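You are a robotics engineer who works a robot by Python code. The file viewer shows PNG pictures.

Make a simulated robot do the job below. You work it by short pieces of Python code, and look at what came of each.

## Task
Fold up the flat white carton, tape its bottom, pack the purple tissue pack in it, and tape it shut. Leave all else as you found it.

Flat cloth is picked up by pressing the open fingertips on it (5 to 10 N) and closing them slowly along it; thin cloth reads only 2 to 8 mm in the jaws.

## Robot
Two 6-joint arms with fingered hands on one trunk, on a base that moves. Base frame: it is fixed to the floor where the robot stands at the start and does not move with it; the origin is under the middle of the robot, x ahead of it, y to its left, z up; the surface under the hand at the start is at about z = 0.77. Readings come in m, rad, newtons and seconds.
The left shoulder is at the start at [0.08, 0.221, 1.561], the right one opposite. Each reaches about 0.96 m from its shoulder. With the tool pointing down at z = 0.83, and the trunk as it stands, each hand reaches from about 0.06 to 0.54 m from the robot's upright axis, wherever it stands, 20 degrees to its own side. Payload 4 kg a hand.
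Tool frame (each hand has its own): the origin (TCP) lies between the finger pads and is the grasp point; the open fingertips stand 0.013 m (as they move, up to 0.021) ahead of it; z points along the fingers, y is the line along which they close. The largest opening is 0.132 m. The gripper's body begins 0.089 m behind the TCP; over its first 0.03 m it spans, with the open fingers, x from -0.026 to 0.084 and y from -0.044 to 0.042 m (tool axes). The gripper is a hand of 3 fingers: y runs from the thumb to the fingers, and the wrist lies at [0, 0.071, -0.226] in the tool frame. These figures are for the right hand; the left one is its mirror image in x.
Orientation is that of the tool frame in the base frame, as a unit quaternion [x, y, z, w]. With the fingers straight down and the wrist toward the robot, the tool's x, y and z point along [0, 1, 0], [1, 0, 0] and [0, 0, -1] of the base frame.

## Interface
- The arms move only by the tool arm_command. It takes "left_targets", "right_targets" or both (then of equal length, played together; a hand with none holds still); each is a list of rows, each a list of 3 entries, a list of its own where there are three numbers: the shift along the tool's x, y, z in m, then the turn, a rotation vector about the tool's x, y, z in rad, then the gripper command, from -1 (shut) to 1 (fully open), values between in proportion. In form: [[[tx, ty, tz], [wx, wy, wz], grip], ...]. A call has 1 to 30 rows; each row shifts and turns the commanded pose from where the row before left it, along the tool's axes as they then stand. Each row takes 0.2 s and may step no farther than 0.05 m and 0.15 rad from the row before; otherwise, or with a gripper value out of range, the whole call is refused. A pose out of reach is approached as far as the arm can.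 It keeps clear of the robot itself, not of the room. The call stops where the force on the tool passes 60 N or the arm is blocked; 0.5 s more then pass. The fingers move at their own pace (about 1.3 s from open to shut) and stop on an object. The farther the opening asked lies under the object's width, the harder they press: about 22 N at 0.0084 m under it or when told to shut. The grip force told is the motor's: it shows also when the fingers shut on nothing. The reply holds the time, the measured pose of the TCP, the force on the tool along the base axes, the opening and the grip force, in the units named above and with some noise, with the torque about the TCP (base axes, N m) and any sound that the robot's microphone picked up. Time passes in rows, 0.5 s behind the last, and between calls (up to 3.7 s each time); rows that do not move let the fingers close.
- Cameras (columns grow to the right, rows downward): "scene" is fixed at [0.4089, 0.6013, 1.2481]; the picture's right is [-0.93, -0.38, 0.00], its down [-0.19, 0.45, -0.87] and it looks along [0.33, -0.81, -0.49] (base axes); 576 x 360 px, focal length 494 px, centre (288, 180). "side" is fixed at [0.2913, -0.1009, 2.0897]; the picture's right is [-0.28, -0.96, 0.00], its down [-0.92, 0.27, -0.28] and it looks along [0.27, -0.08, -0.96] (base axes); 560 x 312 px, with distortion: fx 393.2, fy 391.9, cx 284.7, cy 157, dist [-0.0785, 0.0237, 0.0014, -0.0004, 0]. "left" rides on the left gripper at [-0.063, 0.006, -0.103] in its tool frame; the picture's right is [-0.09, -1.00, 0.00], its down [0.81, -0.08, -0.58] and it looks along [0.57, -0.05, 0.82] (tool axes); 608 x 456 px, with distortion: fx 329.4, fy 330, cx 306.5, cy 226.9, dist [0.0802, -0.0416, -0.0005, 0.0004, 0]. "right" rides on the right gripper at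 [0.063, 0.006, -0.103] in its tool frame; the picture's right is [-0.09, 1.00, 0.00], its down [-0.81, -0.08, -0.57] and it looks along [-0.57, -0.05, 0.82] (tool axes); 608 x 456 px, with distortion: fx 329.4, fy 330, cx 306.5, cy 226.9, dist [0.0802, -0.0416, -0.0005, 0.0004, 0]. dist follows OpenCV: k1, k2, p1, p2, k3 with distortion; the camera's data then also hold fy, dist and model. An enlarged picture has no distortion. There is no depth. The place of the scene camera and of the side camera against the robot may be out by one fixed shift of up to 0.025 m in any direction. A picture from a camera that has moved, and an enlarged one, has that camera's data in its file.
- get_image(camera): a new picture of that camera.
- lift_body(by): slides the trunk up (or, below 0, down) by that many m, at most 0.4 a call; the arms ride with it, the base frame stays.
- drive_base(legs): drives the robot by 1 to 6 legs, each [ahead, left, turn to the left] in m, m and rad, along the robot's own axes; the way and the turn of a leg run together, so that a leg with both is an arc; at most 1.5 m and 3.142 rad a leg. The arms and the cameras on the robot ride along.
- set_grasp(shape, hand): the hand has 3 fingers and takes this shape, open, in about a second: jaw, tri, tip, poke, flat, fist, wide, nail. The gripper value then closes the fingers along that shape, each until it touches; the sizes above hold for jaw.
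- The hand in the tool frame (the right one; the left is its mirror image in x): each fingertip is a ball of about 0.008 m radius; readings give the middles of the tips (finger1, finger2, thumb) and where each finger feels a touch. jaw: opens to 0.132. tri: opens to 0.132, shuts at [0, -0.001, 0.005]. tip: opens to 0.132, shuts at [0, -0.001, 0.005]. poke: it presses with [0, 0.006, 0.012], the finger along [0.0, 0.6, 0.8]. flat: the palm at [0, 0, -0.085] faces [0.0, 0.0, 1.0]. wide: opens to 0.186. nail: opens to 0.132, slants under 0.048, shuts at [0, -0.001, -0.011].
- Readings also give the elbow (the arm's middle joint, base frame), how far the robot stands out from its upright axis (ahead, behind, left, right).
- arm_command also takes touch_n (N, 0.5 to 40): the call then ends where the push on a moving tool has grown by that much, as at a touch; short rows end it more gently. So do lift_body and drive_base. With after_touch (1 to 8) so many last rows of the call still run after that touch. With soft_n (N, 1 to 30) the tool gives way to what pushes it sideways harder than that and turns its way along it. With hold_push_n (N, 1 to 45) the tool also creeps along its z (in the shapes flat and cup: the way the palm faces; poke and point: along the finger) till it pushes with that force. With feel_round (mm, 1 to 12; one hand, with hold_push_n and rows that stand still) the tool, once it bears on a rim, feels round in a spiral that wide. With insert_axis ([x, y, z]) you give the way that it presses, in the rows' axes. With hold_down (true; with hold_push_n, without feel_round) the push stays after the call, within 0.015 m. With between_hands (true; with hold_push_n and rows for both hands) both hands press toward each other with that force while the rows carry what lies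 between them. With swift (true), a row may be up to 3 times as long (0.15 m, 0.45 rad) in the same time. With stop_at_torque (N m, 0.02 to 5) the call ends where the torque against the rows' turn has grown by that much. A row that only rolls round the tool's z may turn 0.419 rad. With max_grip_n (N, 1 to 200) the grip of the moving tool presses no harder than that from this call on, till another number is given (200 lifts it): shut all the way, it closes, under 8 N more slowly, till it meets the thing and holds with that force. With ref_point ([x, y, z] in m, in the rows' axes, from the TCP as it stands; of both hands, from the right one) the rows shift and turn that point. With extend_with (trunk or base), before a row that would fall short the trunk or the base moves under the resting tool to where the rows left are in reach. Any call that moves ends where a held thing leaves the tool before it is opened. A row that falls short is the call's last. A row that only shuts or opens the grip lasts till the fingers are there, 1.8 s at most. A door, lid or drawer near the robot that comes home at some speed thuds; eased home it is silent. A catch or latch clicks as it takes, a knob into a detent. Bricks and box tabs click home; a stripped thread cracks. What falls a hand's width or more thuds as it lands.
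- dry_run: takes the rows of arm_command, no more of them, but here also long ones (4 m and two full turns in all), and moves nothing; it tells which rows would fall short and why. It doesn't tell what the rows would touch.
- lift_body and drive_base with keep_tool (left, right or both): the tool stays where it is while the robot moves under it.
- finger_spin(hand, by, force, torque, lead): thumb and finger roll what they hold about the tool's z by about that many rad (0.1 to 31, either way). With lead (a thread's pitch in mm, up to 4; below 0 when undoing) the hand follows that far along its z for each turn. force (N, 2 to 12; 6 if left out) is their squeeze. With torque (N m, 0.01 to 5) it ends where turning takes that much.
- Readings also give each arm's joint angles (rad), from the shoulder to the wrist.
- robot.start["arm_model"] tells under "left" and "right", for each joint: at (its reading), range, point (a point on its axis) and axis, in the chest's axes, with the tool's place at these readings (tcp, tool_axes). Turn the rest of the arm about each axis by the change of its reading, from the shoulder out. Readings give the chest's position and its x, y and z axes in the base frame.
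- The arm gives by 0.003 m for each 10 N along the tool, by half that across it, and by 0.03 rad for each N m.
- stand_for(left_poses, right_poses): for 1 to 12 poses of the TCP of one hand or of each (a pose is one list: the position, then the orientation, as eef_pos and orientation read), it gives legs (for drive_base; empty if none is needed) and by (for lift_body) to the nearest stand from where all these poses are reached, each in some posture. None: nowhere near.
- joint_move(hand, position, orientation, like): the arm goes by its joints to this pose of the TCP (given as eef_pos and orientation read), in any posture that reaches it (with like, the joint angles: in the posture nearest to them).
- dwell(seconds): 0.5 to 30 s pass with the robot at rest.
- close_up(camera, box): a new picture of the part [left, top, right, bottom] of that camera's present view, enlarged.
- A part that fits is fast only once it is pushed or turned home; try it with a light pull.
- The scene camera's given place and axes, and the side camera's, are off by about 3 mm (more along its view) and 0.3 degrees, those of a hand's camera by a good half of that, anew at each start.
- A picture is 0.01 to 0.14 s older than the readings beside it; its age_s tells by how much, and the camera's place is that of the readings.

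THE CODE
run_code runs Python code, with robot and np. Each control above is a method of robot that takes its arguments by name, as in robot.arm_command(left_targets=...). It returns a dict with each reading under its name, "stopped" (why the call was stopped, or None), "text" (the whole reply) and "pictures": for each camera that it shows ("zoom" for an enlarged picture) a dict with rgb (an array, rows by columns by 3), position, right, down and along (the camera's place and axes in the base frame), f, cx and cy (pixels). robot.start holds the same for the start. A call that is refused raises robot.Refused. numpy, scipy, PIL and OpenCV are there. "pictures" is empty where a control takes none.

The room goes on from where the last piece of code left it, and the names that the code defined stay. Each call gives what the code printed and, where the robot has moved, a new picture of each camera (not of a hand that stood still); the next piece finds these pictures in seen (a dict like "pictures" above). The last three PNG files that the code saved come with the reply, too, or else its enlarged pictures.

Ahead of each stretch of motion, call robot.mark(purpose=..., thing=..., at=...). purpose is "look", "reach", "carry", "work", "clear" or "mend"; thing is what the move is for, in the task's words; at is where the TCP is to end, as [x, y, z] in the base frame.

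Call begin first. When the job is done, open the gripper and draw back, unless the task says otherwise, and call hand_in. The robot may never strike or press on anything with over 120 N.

Request:
begin()

```text
The code runs in /workdir/runs/start0.
clock: 0.0
left_eef_pos: [0.6497, 0.2022, 0.9977]
left_orientation: [0.707, 0.707, -0.001, -0.001]
left_contact_force: [0.0, 0.1, -1.3]
left_moment: [0.0, -0.01, 0.0]
left_gripper_width: 0.1321
left_finger_force: 0.0
left_shape: jaw
left_fingertips: [[-0.0116, 0.0735, 0.005], [0.0115, 0.0738, 0.0044], [0.0002, -0.0747, 0.0037]]
left_joint angles: [-0.028, 0.939, 0.0, 0.309, 0.019, -1.943, 0.028]
left_elbow: [0.4047, 0.2105, 1.371]
right_eef_pos: [0.5604, -0.2779, 0.9125]
right_orientation: [0.707, 0.707, 0.0, 0.0]
right_contact_force: [-0.4, 0.4, -0.1]
right_moment: [0.01, -0.01, 0.02]
right_gripper_width: 0.1321
right_finger_force: 0.0
right_shape: jaw
right_fingertips: [[0.0116, 0.074, 0.0052], [-0.0118, 0.0743, 0.0052], [0.0009, -0.0752, 0.0042]]
right_joint angles: [0.103, 0.55, 0.0, 0.773, -0.073, -2.014, -0.11]
right_elbow: [0.3061, -0.244, 1.2593]
trunk travel left (down, up): [-0.814, 0.026]
robot x, y, heading: [-0.0002, 0.0027, -0.0]
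stands out: [0.777, 0.29, 0.294, 0.32]
chest position: [0.0049, -0.0006, 1.5601]
chest axes: [[1.0, 0.0, -0.0037], [0.0, 1.0, 0.0002], [0.0037, -0.0002, 1.0]]
at 0 s; pictures: scene, right, left, side
```

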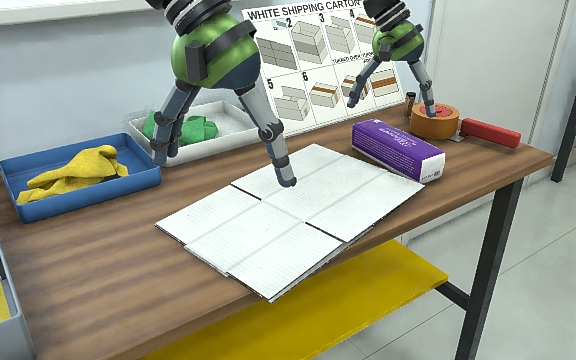

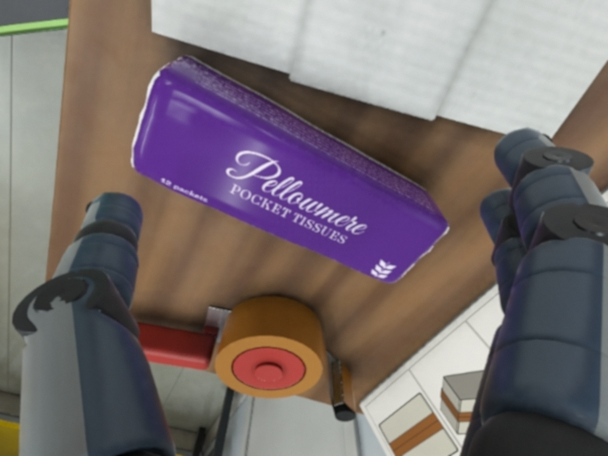

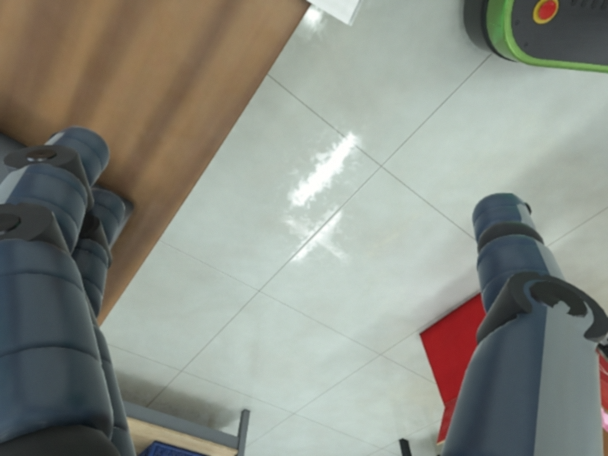

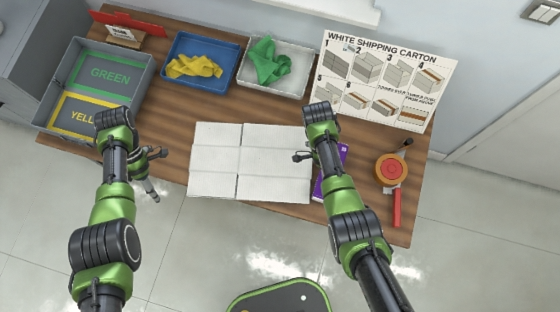

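```python
import numpy as np, cv2
from PIL import Image
print(robot.start.keys())
for k,v in robot.start['pictures'].items():
    print(k,{a:b for a,b in v.items() if a!='rgb'})
r=robot.close_up(camera='side',box=[305,20,465,140])
Image.fromarray(r['pictures']['zoom']['rgb']).save('a.png')
r=robot.close_up(camera='scene',box=[235,0,415,135])
Image.fromarray(r['pictures']['zoom']['rgb']).save('b.png')
print(r['text'])
print(robot.start['arm_model'])
```

```text
dict_keys(['stopped', 'text', 'clock', 'left_eef_pos', 'left_orientation', 'left_contact_force', 'left_moment', 'left_gripper_width', 'left_finger_force', 'left_shape', 'left_fingertips', 'left_joint angles', 'left_elbow', 'right_eef_pos', 'right_orientation', 'right_contact_force', 'right_moment', 'right_gripper_width', 'right_finger_force', 'right_shape', 'right_fingertips', 'right_joint angles', 'right_elbow', 'trunk travel left (down, up)', 'robot x, y, heading', 'stands out', 'chest position', 'chest axes', 'pictures', 'arm_model'])
scene {'position': array([0.4089, 0.6013, 1.2481]), 'right': array([-0.925 , -0.3799,  0.    ]), 'down': array([-0.1851,  0.4506, -0.8733]), 'along': array([ 0.3318, -0.8078, -0.4872]), 'f': 494.5, 'cx': 288.0, 'cy': 180.0, 'age_s': 0.084}
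right {'position': array([ 0.5662, -0.2139,  1.0137]), 'right': array([ 0.9958, -0.0922, -0.0013]), 'down': array([-0.0747, -0.8153,  0.5742]), 'along': array([-0.054 , -0.5716, -0.8187]), 'f': 329.4, 'cx': 306.5, 'cy': 226.9, 'fy': 330.0, 'dist': array([ 0.0802, -0.0416, -0.0005,  0.0004,  0.    ]), 'model': 'radial', 'age_s': 0.021}
left {'position': array([0.6575, 0.1419, 1.1002]), 'right': array([-9.957e-01, -9.300e-02,  4.000e-04]), 'down': array([-0.0758,  0.8147,  0.5749]), 'along': array([-0.0537,  0.5724, -0.8182]), 'f': 329.4, 'cx': 306.5, 'cy': 226.9, 'fy': 330.0, 'dist': array([ 0.0802, -0.0416, -0.0005,  0.0004,  0.    ]), 'model': 'radial', 'age_s': 0.046}
side {'position': array([ 0.2913, -0.1009,  2.0897]), 'right': array([-0.2844, -0.9587,  0.    ]), 'down': array([-0.9198,  0.2729, -0.282 ]), 'along': array([ 0.2703, -0.0802, -0.9594]), 'f': 393.2, 'cx': 284.7, 'cy': 157.0, 'fy': 391.9, 'dist': array([-0.0785,  0.0237,  0.0014, -0.0004,  0.    ]), 'model': 'radial', 'age_s': 0.058}
2.67 times; it has an f, cx and cy of its own
{'left': {'at': [-0.02758, 0.93881, 0.0, 0.30857, 0.01902, -1.94255, 0.02793], 'range': [[-1.8675, 1.8675], [-1.15192, 2.16421], [0.0, 0.0], [0.03491, 2.56563], [-2.86234, 2.86234], [-2.00713, 2.00713], [-3.00197, 3.00197]], 'point': [[0.0739, 0.2212, 0.104], [0.0743, 0.2212, 0.0004], [0.1653, 0.2186, -0.0658], [0.3998, 0.2122, -0.1893], [0.4918, 0.2096, -0.2598], [0.7125, 0.2035, -0.3329], [0.6678, 0.2035, -0.3868]], 'axis': [[-0.0037, 0.0002, 1.0], [-0.0275, -0.9996, 0.0001], [0.0, 0.0, 0.0], [-0.0275, -0.9996, 0.0001], [-0.949, 0.0262, 0.3143], [-0.0216, -0.9996, 0.0181], [0.6378, 0.0002, 0.7702]], 'slides': [False, False, False, False, False, False, False], 'tcp': [0.6432, 0.2035, -0.5589], 'tool_axes': [[0.0, 1.0, -0.0003], [1.0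, 0.0, 0.0064], [0.0064, -0.0003, -1.0]]}, 'right': {'at': [0.1028, 0.54926, 0.0, 0.77266, -0.07278, -2.01394, -0.11013], 'range': [[-1.8675, 1.8675], [-1.15192, 2.16421], [0.0, 0.0], [0.03491, 2.56563], [-2.86234, 2.86234], [-2.00713, 2.00713], [-3.00197, 3.00197]], 'point': [[0.0739, -0.2205, 0.1041], [0.0743, -0.2205, 0.0005], [0.133, -0.2265, -0.0953], [0.3023, -0.244, -0.2987], [0.3987, -0.2539, -0.3621], [0.6231, -0.277, -0.4186], [0.5785, -0.277, -0.4725]], 'axis': [[0.0037, -0.0002, -1.0], [-0.1025, -0.9947, -0.0002], [0.0, 0.0, 0.0], [-0.1025, -0.9947, -0.0002], [0.965, -0.0994, -0.2428], [-0.0847, -0.9939, 0.0703], [-0.6381, -0.0001, -0.77]], 'slides': [False, False, False, False, False, False, False], 'tcp': [0.5538, -0.2771, -0.6446], 'tool_axes': [[0.0001, 1.0, -0.0002], [1.0, -0.0001, 0.0061], [0.0061, -0.0002, -1.0]]}}
at 0 s; pictures: a.png, b.png
```

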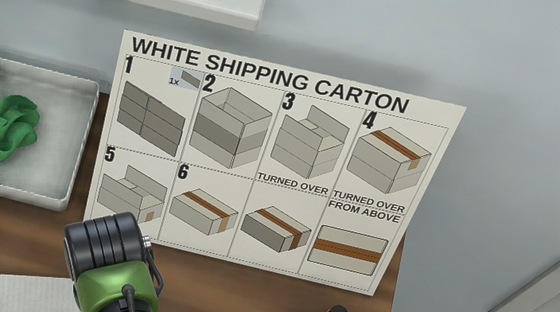

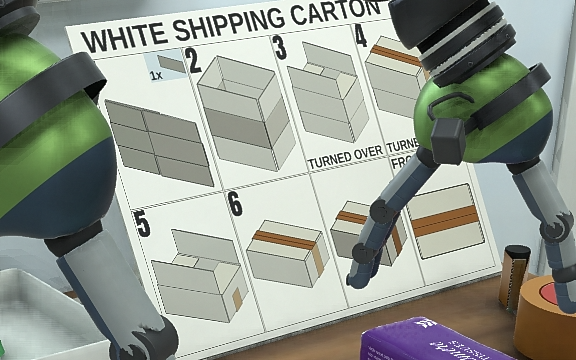

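```python
def zoom(cam,box,name=None,scale=1):
    r=robot.close_up(camera=cam,box=box)
    p=r['pictures']['zoom']
    if name:
        im=Image.fromarray(p['rgb'])
        if scale!=1: im=im.resize((int(im.width*scale),int(im.height*scale)),Image.LANCZOS)
        im.save(name)
    return p
z1=zoom('side',[318,30,398,90],'a.png',1.6)
z2=zoom('side',[375,55,455,135],'b.png',1.6)
z3=zoom('side',[345,130,440,235],'c.png',2)
```

```text
at 0 s; pictures: a.png, b.png, c.png
```

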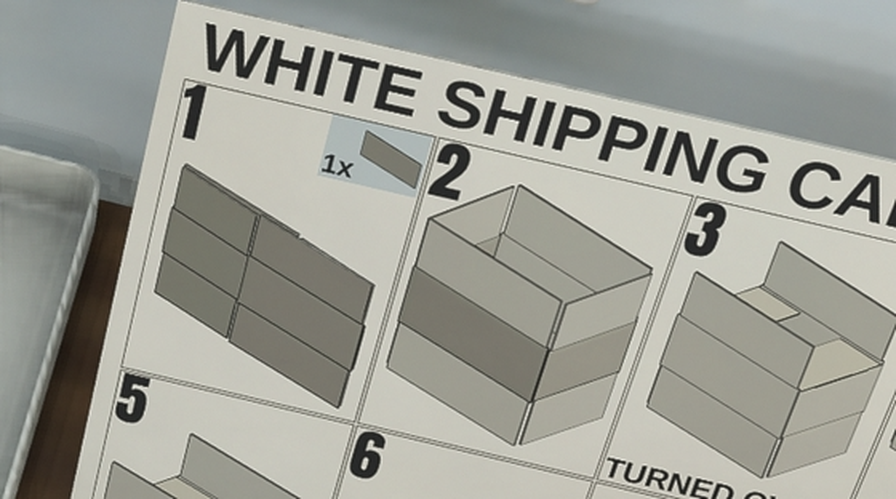

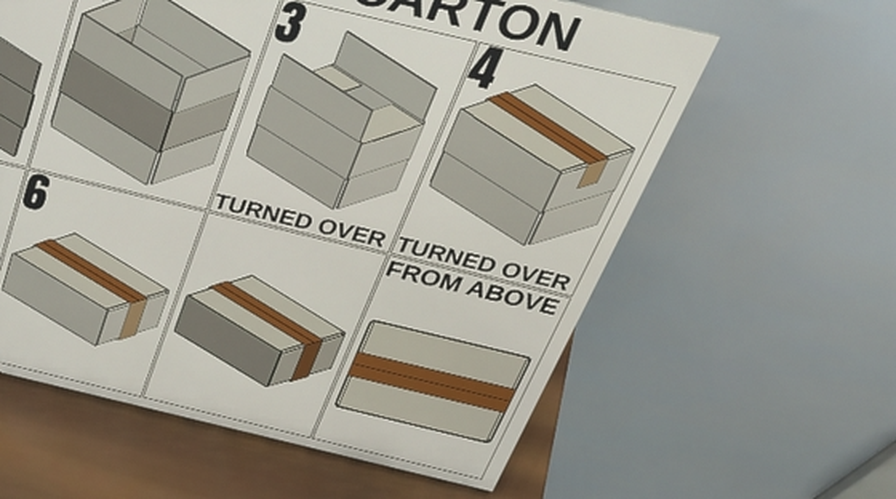

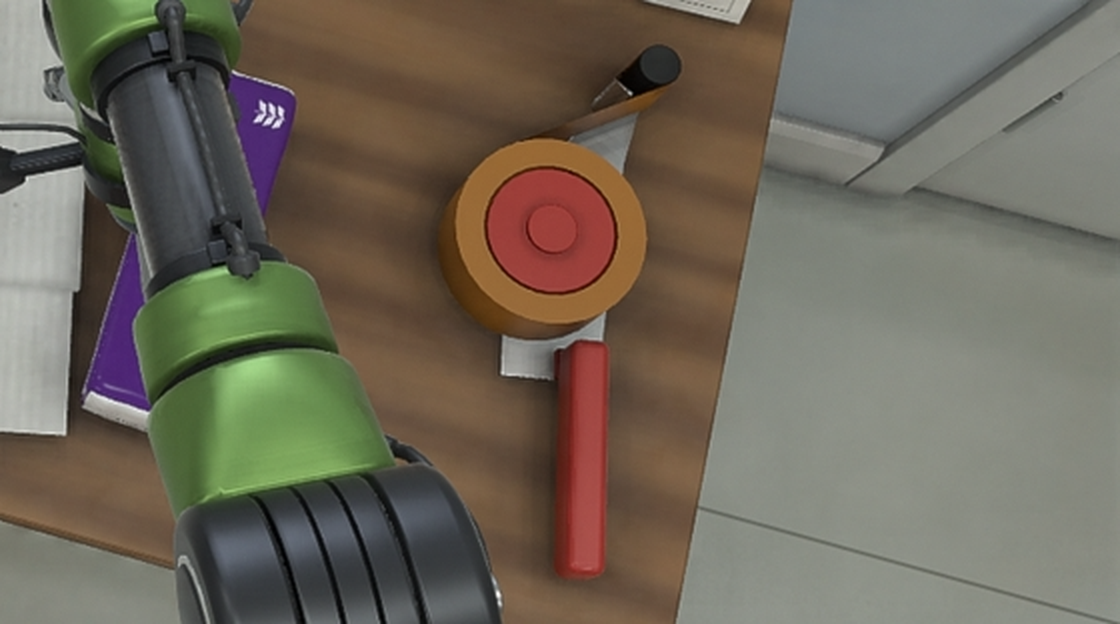

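```python
z4=zoom('scene',[395,80,535,165],'a.png',1.8)
z5=zoom('right',[120,270,380,440],'b.png',1.6)
z6=zoom('side',[175,110,325,215],'c.png',1.8)
```

```text
at 0 s; pictures: a.png, b.png, c.png
```

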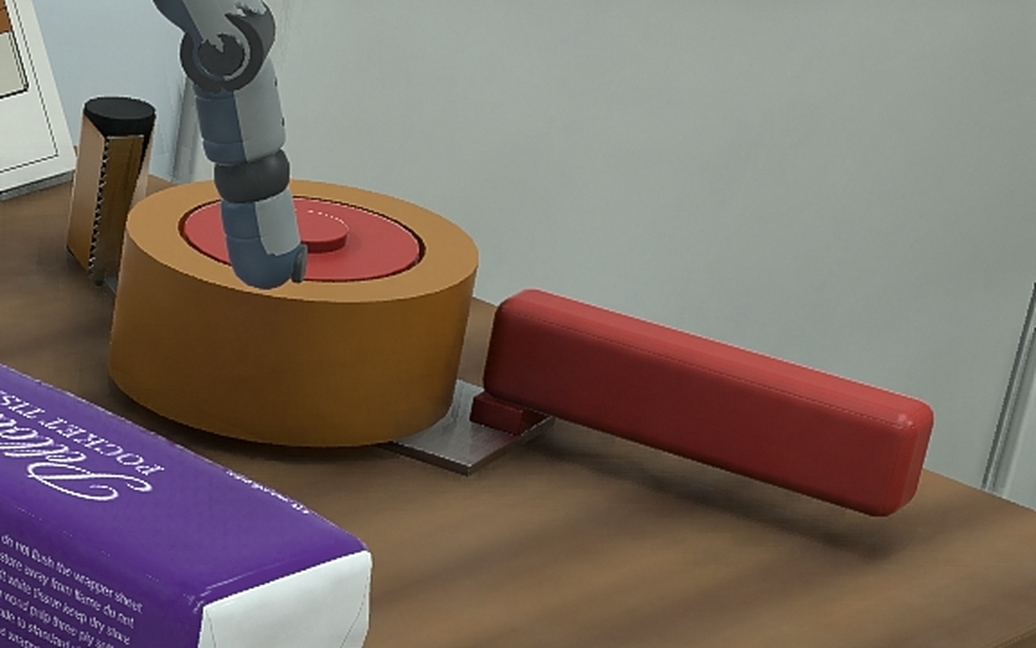

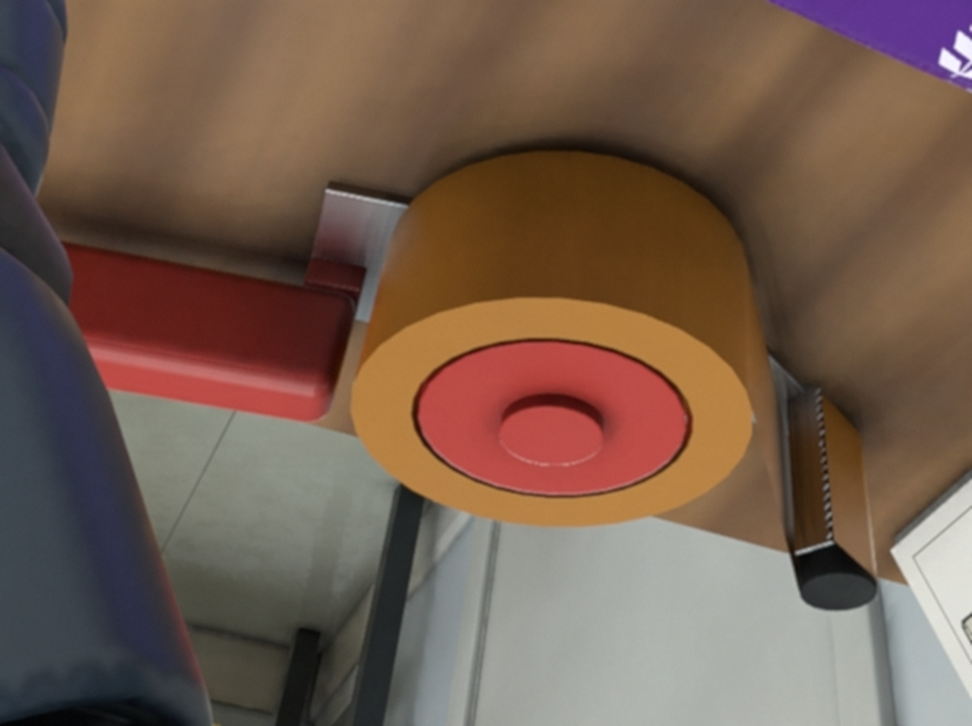

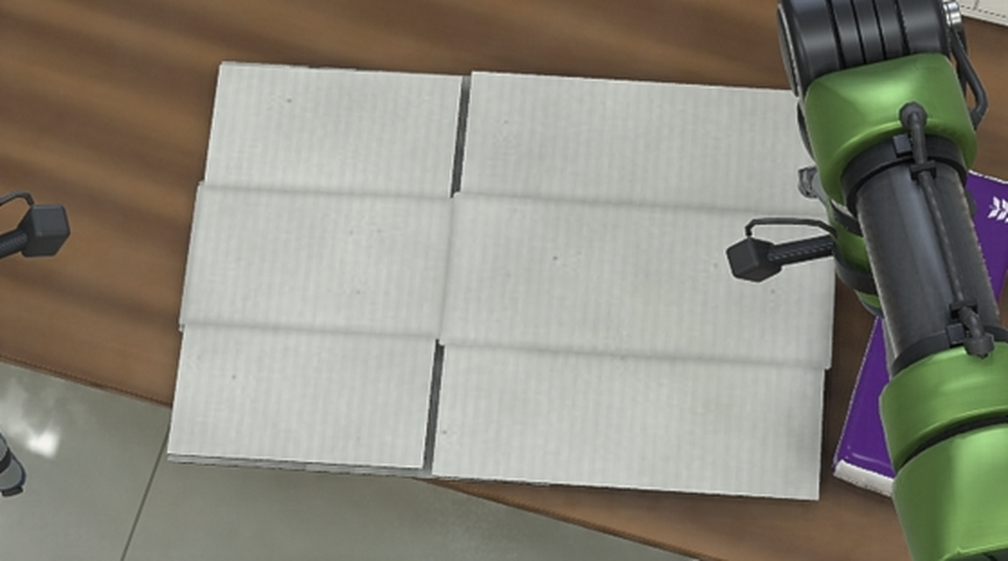

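```python
from scipy.spatial.transform import Rotation as Rot
np.set_printoptions(precision=4,suppress=True,linewidth=160)
def ray(p,u,v):
    fx=p['f'];fy=p.get('fy',fx)
    if p.get('dist') is not None:
        K=np.array([[fx,0,p['cx']],[0,fy,p['cy']],[0,0,1]])
        x,y=cv2.undistortPoints(np.array([[[u,v]]],float),K,np.array(p['dist'],float))[0,0]
    else:
        x,y=(u-p['cx'])/fx,(v-p['cy'])/fy
    d=np.array(p['along'])+x*np.array(p['right'])+y*np.array(p['down'])
    return np.array(p['position'],float),d/np.linalg.norm(d)
def onz(p,u,v,z,s=1):
    o,d=ray(p,u/s,v/s); return o+d*(z-o[2])/d[2]
def proj(p,X):
    X=np.asarray(X,float)-p['position']
    x=X@p['right']/(X@p['along']);y=X@p['down']/(X@p['along'])
    if p.get('dist') is not None:
        k1,k2,p1,p2,k3=p['dist'];r2=x*x+y*y;f=1+k1*r2+k2*r2*r2
        x,y=x*f+2*p1*x*y+p2*(r2+2*x*x),y*f+p1*(r2+2*y*y)+2*p2*x*y
    return np.array([x*p['f']+p['cx'],y*p.get('fy',p['f'])+p['cy']]).T
def tri(*obs):
    A=np.zeros((3,3));b=np.zeros(3);rs=[]
    for ob in obs:
        p,u,v=ob[:3];s=ob[3] if len(ob)>3 else 1
        o,d=ray(p,u/s,v/s);M=np.eye(3)-np.outer(d,d);A+=M;b+=M@o;rs.append((o,M))
    X=np.linalg.solve(A,b)
    return X,np.array([np.linalg.norm(M@(X-o)) for o,M in rs])
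z7=zoom('scene',[145,135,435,310],'a.png',2)
z8=zoom('scene',[145,195,305,310],'b.png',2)
z9=zoom('right',[130,0,570,300],'c.png',1.6)
for z in (z3,z4,z5,z6,z7,z8,z9): print(z['rgb'].shape,z['f'],z['cx'],z['cy'])
```

```text
(312, 560, 3) 1148.2 -38.4 80.2
(360, 576, 3) 2034.7 -440.2 416.6
(454, 608, 3) 782.8 434.1 -69.5
(312, 560, 3) 1155.6 382.8 139.7
(360, 576, 3) 982.3 284.0 95.6
(360, 576, 3) 1548.1 485.2 -47.0
(454, 608, 3) 468.4 245.9 317.1
at 0 s; pictures: a.png, b.png, c.png
```

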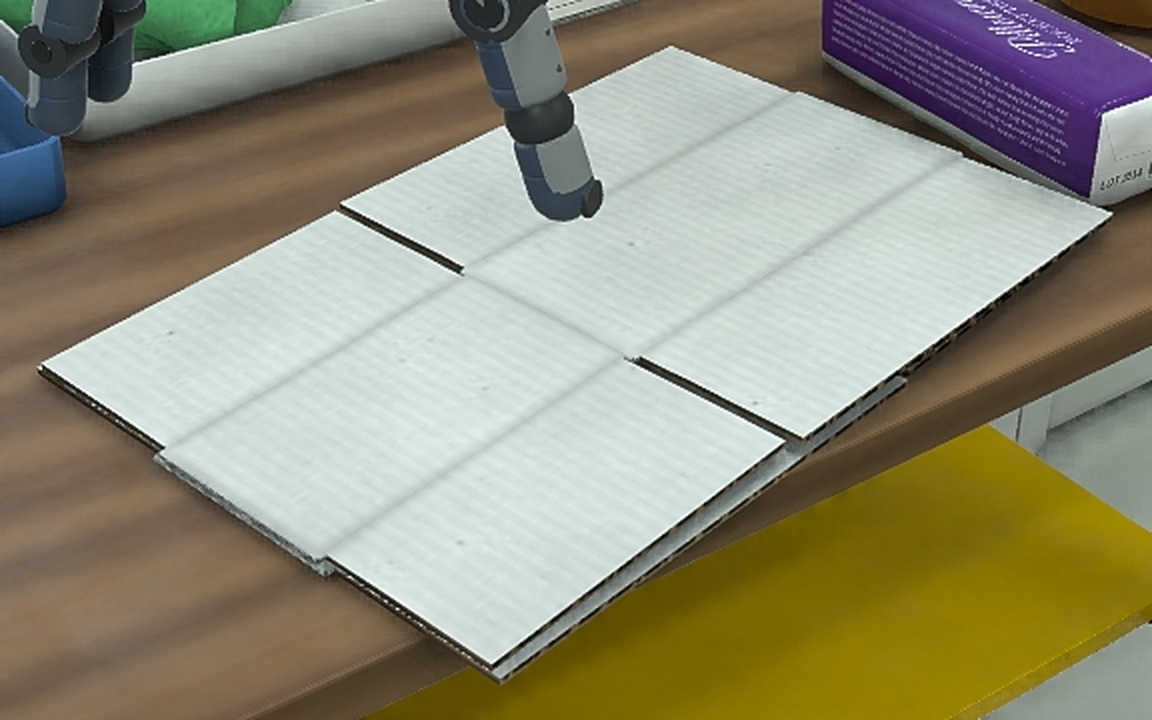

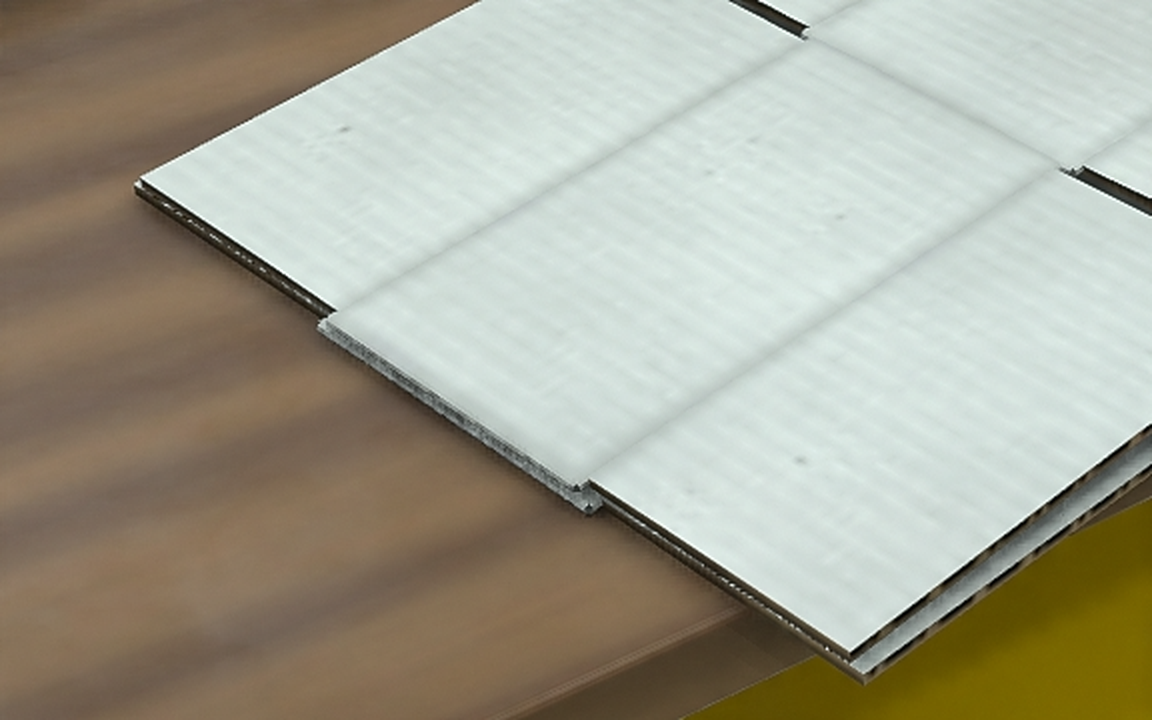

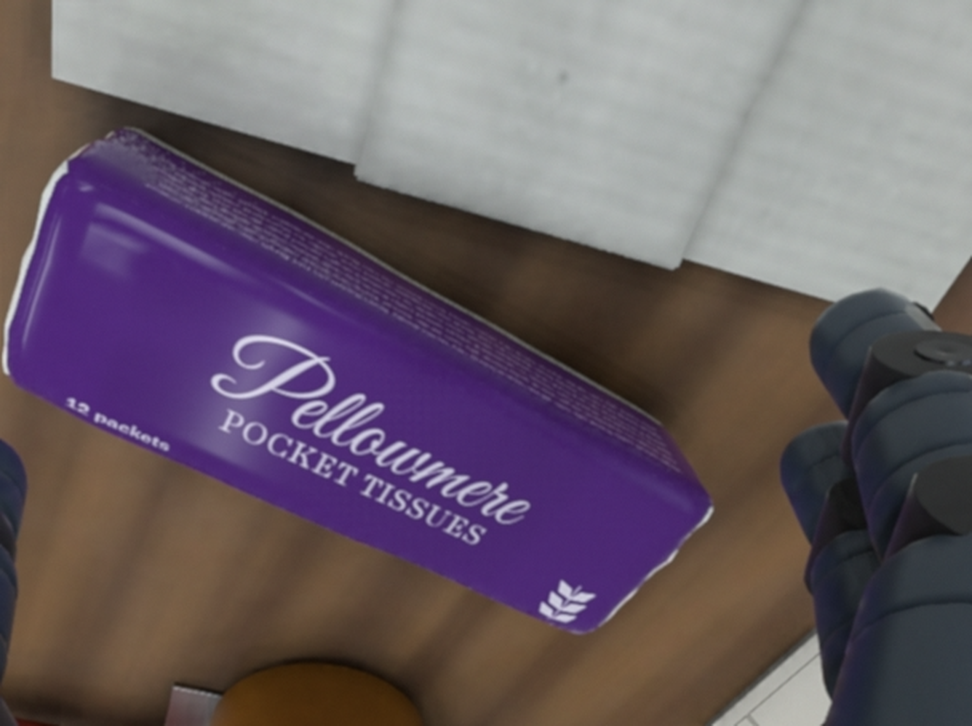

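```python
# carton corners: scene z7 (x2), side z6 (x1.8), right z9 (x1.6)
pts={
 'far-left':[(z7,42,366,2),(z6,221,63,1.8)],
 'near-left':[(z7,494,665,2),(z6,168,454,1.8)],
 'near-right':[(z7,1112,212,2),(z6,819,499,1.8)],
 'slot far out R':[(z7,341,204,2),(z6,471,72,1.8)],
 'slot far in':[(z7,464,272,2),(z6,455,195,1.8)],
 'slot near in':[(z7,632,357,2),(z6,440,342,1.8)],
 'slot near out L':[(z7,785,440,2),(z6,423,467,1.8)],
 'slot near out R':[(z7,803,437,2),(z6,433,474,1.8)],
 'wall L far':[(z7,160,453,2),(z6,199,183,1.8)],
 'wall L near':[(z7,321,560,2),(z6,180,324,1.8)],
 'wall R near':[(z7,961,153,2),(z6,830,368,1.8)],
}
for k,o in pts.items(): print(k,*tri(*o))
print('with right cam')
print(tri((z7,1112,212,2),(z9,52,77,1.6)), tri((z6,819,499,1.8),(z9,52,77,1.6)))
print(tri((z7,961,153,2),(z9,356,178,1.6)), tri((z6,830,368,1.8),(z9,356,178,1.6)))
print(tri((z7,800,92,2),(z9,678,268,1.6)))
for z in (0.77,0.78):
  print(z,onz(z9,52,77,z,1.6),onz(z9,356,178,z,1.6),onz(z9,678,268,z,1.6))
print('gun')
print('plate corner',tri((z3,501,376,2),(z4,468,464,1.8)),tri((z3,501,376,2),(z5,327,191,1.6)),tri((z4,468,464,1.8),(z5,327,191,1.6)))
print('hub',tri((z3,552,229,2),(z5,551,434,1.6)))
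print('roller',tri((z3,658,65,2),(z4,120,108,1.8)),tri((z3,658,65,2),(z5,838,590,1.6)),tri((z4,120,108,1.8),(z5,838,590,1.6)))
```

```text
far-left [0.8738 0.0534 0.7836] [0.0016 0.0016]
near-left [0.6239 0.1457 0.784 ] [0.0008 0.0008]
near-right [ 0.4781 -0.2421  0.7872] [0.0008 0.0008]
slot far out R [ 0.817  -0.1058  0.7904] [0.0015 0.0015]
slot far in [ 0.7373 -0.0735  0.7894] [0.0011 0.0011]
slot near in [ 0.644  -0.0389  0.7892] [0.001 0.001]
slot near out L [ 0.5684 -0.008   0.7888] [0.001 0.001]
slot near out R [ 0.5624 -0.0129  0.7885] [0.0009 0.0009]
wall L far [0.795  0.0864 0.7836] [0.0016 0.0016]
wall L near [0.7049 0.1196 0.7839] [0.0011 0.0011]
wall R near [ 0.5571 -0.2744  0.7868] [0.0007 0.0007]
with right cam
(array([ 0.4769, -0.2259,  0.7955]), array([0.0009, 0.0009])) (array([ 0.478 , -0.2331,  0.7985]), array([0.0077, 0.0077]))
(array([ 0.5526, -0.256 ,  0.7966]), array([0.0008, 0.0008])) (array([ 0.5536, -0.2647,  0.7968]), array([0.0086, 0.0086]))
(array([ 0.6431, -0.2886,  0.7972]), array([0.0016, 0.0016]))
0.77 [ 0.4675 -0.2269  0.77  ] [ 0.5501 -0.2614  0.77  ] [ 0.6508 -0.2981  0.77  ]
0.78 [ 0.4716 -0.2264  0.78  ] [ 0.5507 -0.2594  0.78  ] [ 0.6473 -0.2946  0.78  ]
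gun
plate corner (array([ 0.4407, -0.4949,  0.7764]), array([0.0003, 0.0003])) (array([ 0.4366, -0.4936,  0.7635]), array([0.0075, 0.0075])) (array([ 0.4415, -0.4646,  0.7868]), array([0.0031, 0.0031]))
hub (array([ 0.5019, -0.538 ,  0.816 ]), array([0.0069, 0.0069]))
roller (array([ 0.5787, -0.6308,  0.8289]), array([0.0019, 0.0019])) (array([ 0.5788, -0.6362,  0.8132]), array([0.0054, 0.0054])) (array([ 0.5699, -0.5611,  0.8499]), array([0.0033, 0.0033]))
at 0 s; pictures: none, as the robot has not moved
```

```python
S=robot.start
def Rm(q): return Rot.from_quat(q).as_matrix()
def tips(st,h):
    return np.array(st[h+'_eef_pos'])+np.array(st[h+'_fingertips'])@Rm(st[h+'_orientation']).T
def draw(p,name,P,s=2,lines=(),cols=None):
    im=cv2.resize(p['rgb'],None,fx=s,fy=s,interpolation=cv2.INTER_CUBIC).copy()
    for i,X in enumerate(P):
        u=(proj(p,X)+0.5)*s-0.5
        cv2.circle(im,(int(round(u[0])),int(round(u[1]))),3,(255,0,0),-1)
    for L in lines:
        U=np.array([(proj(p,X)+0.5)*s-0.5 for X in L]).round().astype(np.int32)
        cv2.polylines(im,[U],False,(255,0,255),1,cv2.LINE_AA)
    Image.fromarray(im).save(name)
T=list(tips(S,'left'))+list(tips(S,'right'))
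print(np.array(T))
za=zoom('scene',[130,90,310,200]); zb=zoom('scene',[330,60,460,140]); zc=zoom('side',[115,135,195,210])
draw(za,'a.png',T);draw(zb,'b.png',T);draw(zc,'c.png',T)
```

```text
[[ 0.7232  0.1906  0.9925]
 [ 0.7235  0.2137  0.9931]
 [ 0.575   0.2024  0.9942]
 [ 0.6344 -0.2663  0.9073]
 [ 0.6347 -0.2897  0.9073]
 [ 0.4852 -0.277   0.9083]]
at 0 s; pictures: a.png, b.png, c.png
```

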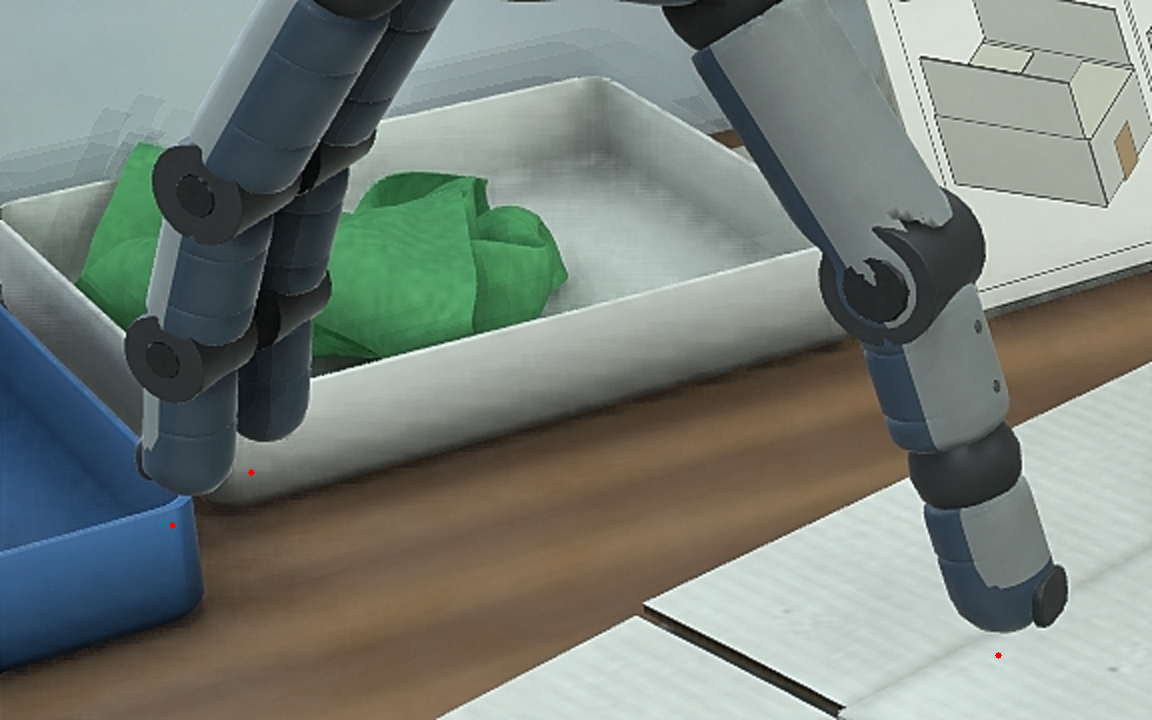

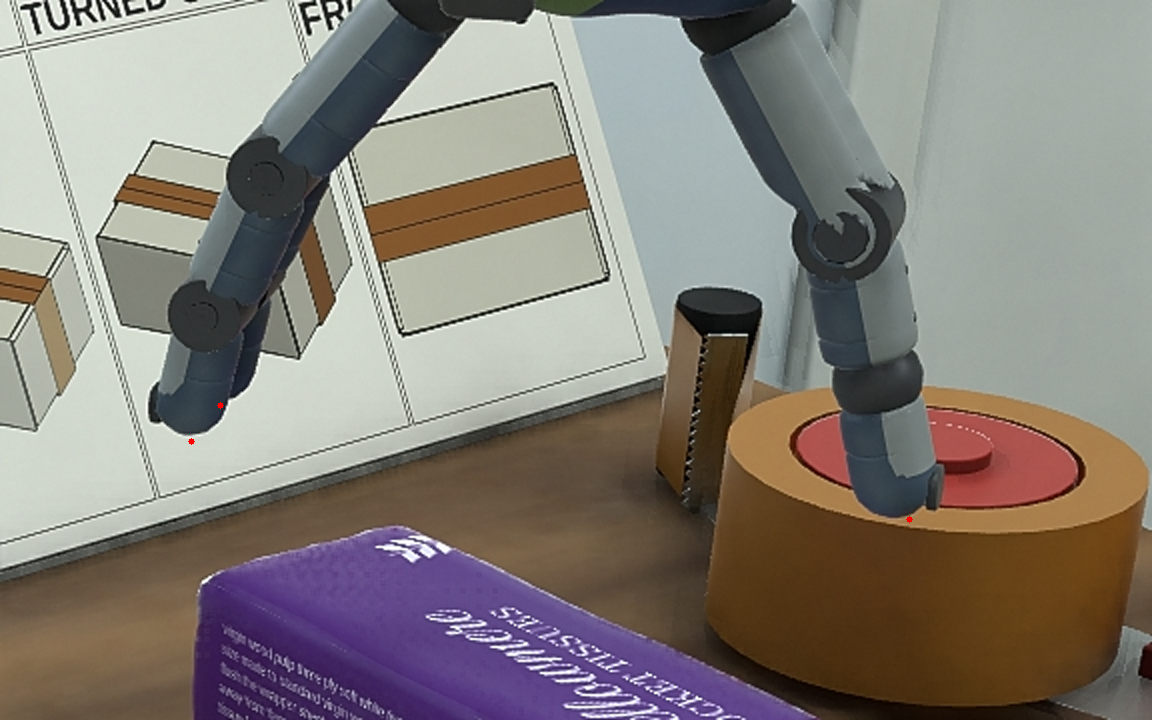

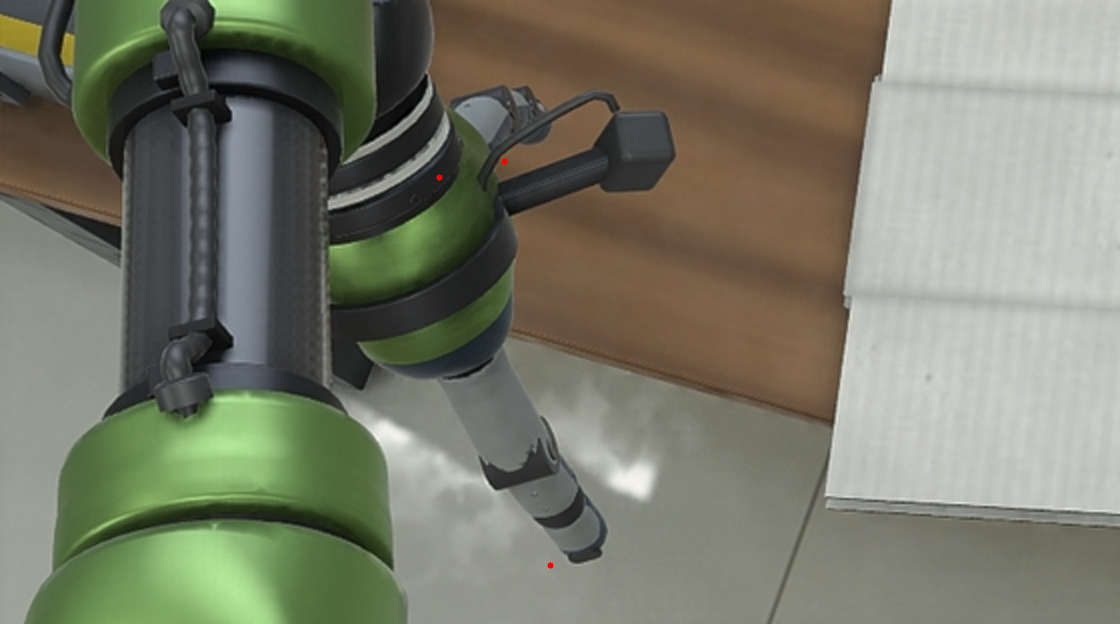

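```python
from scipy.optimize import least_squares
def adj(p,d,w):
    q=dict(p);R=Rot.from_rotvec(w).as_matrix()
    q['position']=np.array(p['position'])+d
    for k in('right','down','along'): q[k]=R@np.array(p[k])
    return q
def px(u,s): return (u+0.5)/s-0.5
def camname(p):
    for c in ('scene','side'):
        if np.linalg.norm(np.array(p['position'])-S['pictures'][c]['position'])<1e-3: return c
    return 'hand'
known=[(za,190,455,2,T[1]),(za,275,405,2,T[0]),(za,1000,585,2,T[2]),(zb,192,403,2,T[3]),(zb,893,480,2,T[5]),(zc,582,532,2,T[2]),(zc,530,120,2,T[0])]
multi=list(pts.values())
multi[2]=multi[2]+[(z9,52,77,1.6)]; multi[10]=multi[10]+[(z9,356,178,1.6)]
multi+=[[(z7,800,92,2),(z9,678,268,1.6)],[(z3,501,376,2),(z4,468,464,1.8),(z5,327,191,1.6)],[(z3,658,65,2),(z4,120,108,1.8),(z5,838,590,1.6)],[(z3,552,229,2),(z5,551,434,1.6)]]
def cams(x):
    return {'scene':(x[0:3]+x[3:6],x[6:9]),'side':(x[0:3]+x[9:12],x[12:15]),'hand':(x[15:18],x[18:21])}
def res(x):
    C=cams(x);r=[]
    for p,u,v,s,X in known:
        o,d=ray(adj(p,*C[camname(p)]),px(u,s),px(v,s)); r+=list(np.cross(X-o,d)/0.0015)
    for m in multi:
        ob=[(adj(p,*C[camname(p)]),px(u,s),px(v,s)) for p,u,v,s in m]
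        X,_=tri(*ob)
        for p,u,v in ob:
            o,d=ray(p,u,v); r+=list(np.cross(X-o,d)/0.0008)
    r+=list(x[0:3]/0.02)+list(x[3:6]/0.003)+list(x[6:9]/0.004)+list(x[9:12]/0.003)+list(x[12:15]/0.004)+list(x[15:18]/0.0015)+list(x[18:21]/0.003)
    return np.array(r)
sol=least_squares(res,np.zeros(21),x_scale=0.01);CAL=cams(sol.x);print(CAL,np.sqrt(np.mean(sol.fun**2)),np.abs(sol.fun).max())
def fix(p):
    c=camname(p)
    return adj(p,*CAL[c]) if c!='hand' else p
def T3(*obs):
    return tri(*[(fix(o[0]),px(o[1],o[3]),px(o[2],o[3])) for o in obs])
def OZ(p,u,v,s,z): return onz(fix(p),px(u,s),px(v,s),z)
for k,m in zip(list(pts)+['wall R far','plate','roller','hub'],multi): print(k,*T3(*m))
```

```text
{'scene': (array([-0.0074,  0.0162, -0.0035]), array([-0.0005,  0.0009,  0.0025])), 'side': (array([-0.007 ,  0.0152, -0.0074]), array([-0.0011,  0.    ,  0.0004])), 'hand': (array([-0.0002, -0.0004,  0.0014]), array([-0.0031,  0.0007, -0.0001]))} 0.3187963073811352 1.2393661900675184
far-left [0.8679 0.0681 0.7778] [0. 0.]
near-left [0.6176 0.1597 0.778 ] [0.0001 0.0001]
near-right [ 0.4722 -0.227   0.7833] [0.0004 0.0007 0.001 ]
slot far out R [ 0.811  -0.0912  0.7853] [0. 0.]
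slot far in [ 0.7312 -0.059   0.7843] [0.0002 0.0002]
slot near in [ 0.6378 -0.0247  0.7841] [0.0001 0.0001]
slot near out L [0.562  0.006  0.7838] [0.0002 0.0002]
slot near out R [0.556  0.0011 0.7835] [0.0001 0.0001]
wall L far [0.7889 0.1008 0.7778] [0.0002 0.0002]
wall L near [0.6987 0.1338 0.778 ] [0. 0.]
wall R near [ 0.5509 -0.2593  0.783 ] [0.0004 0.0007 0.0005]
wall R far [ 0.6453 -0.2931  0.7841] [0.0004 0.0004]
plate [ 0.4351 -0.48    0.7716] [0.0009 0.0014 0.0016]
roller [ 0.5732 -0.6157  0.8234] [0.0008 0.0018 0.002 ]
hub [ 0.4991 -0.5222  0.8225] [0.0005 0.0005]
at 0 s; pictures: none, as the robot has not moved
```

```python
def ortho(p,x0,x1,y0,y1,z,res=0.001,name=None,grid=0.05):
    # picture: up=+x, left=+y
    xs=np.arange(x1,x0,-res);ys=np.arange(y1,y0,-res)
    X,Y=np.meshgrid(xs,ys,indexing='ij');P=np.stack([X,Y,np.full_like(X,z)],-1).reshape(-1,3)
    U=proj(fix(p),P).reshape(len(xs),len(ys),2).astype(np.float32)
    im=cv2.remap(p['rgb'],U[...,0],U[...,1],cv2.INTER_CUBIC).copy()
    if grid:
        ov=im.copy()
        for x in np.arange(np.ceil(x0/grid)*grid,x1,grid):
            r=int(round((x1-x)/res));cv2.line(ov,(0,r),(im.shape[1],r),(0,255,255),1);cv2.putText(im,'%.2f'%x,(2,r-2),0,0.4,(255,255,0),1);cv2.putText(ov,'%.2f'%x,(2,r-2),0,0.4,(255,255,0),1)
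        for y in np.arange(np.ceil(y0/grid)*grid,y1,grid):
            c=int(round((y1-y)/res));cv2.line(ov,(c,0),(c,im.shape[0]),(0,255,255),1);cv2.putText(im,'%.2f'%y,(c+2,12),0,0.4,(255,255,0),1);cv2.putText(ov,'%.2f'%y,(c+2,12),0,0.4,(255,255,0),1)
        im=cv2.addWeighted(im,0.65,ov,0.35,0)
    if name: Image.fromarray(im).save(name)
    return im
zs=robot.get_image(camera='side')['pictures']['side']
ortho(zs,0.1,1.35,-0.85,0.7,0.77,0.0013,'a.png',0.1)
g1=zoom('side',[380,130,430,165],'b.png',2)
g2=zoom('right',[300,340,380,430],'c.png',1.6)
print(g1['f'],g2['f'])
```

```text
3450.0 1727.6
at 0 s; pictures: a.png, b.png, c.png
```

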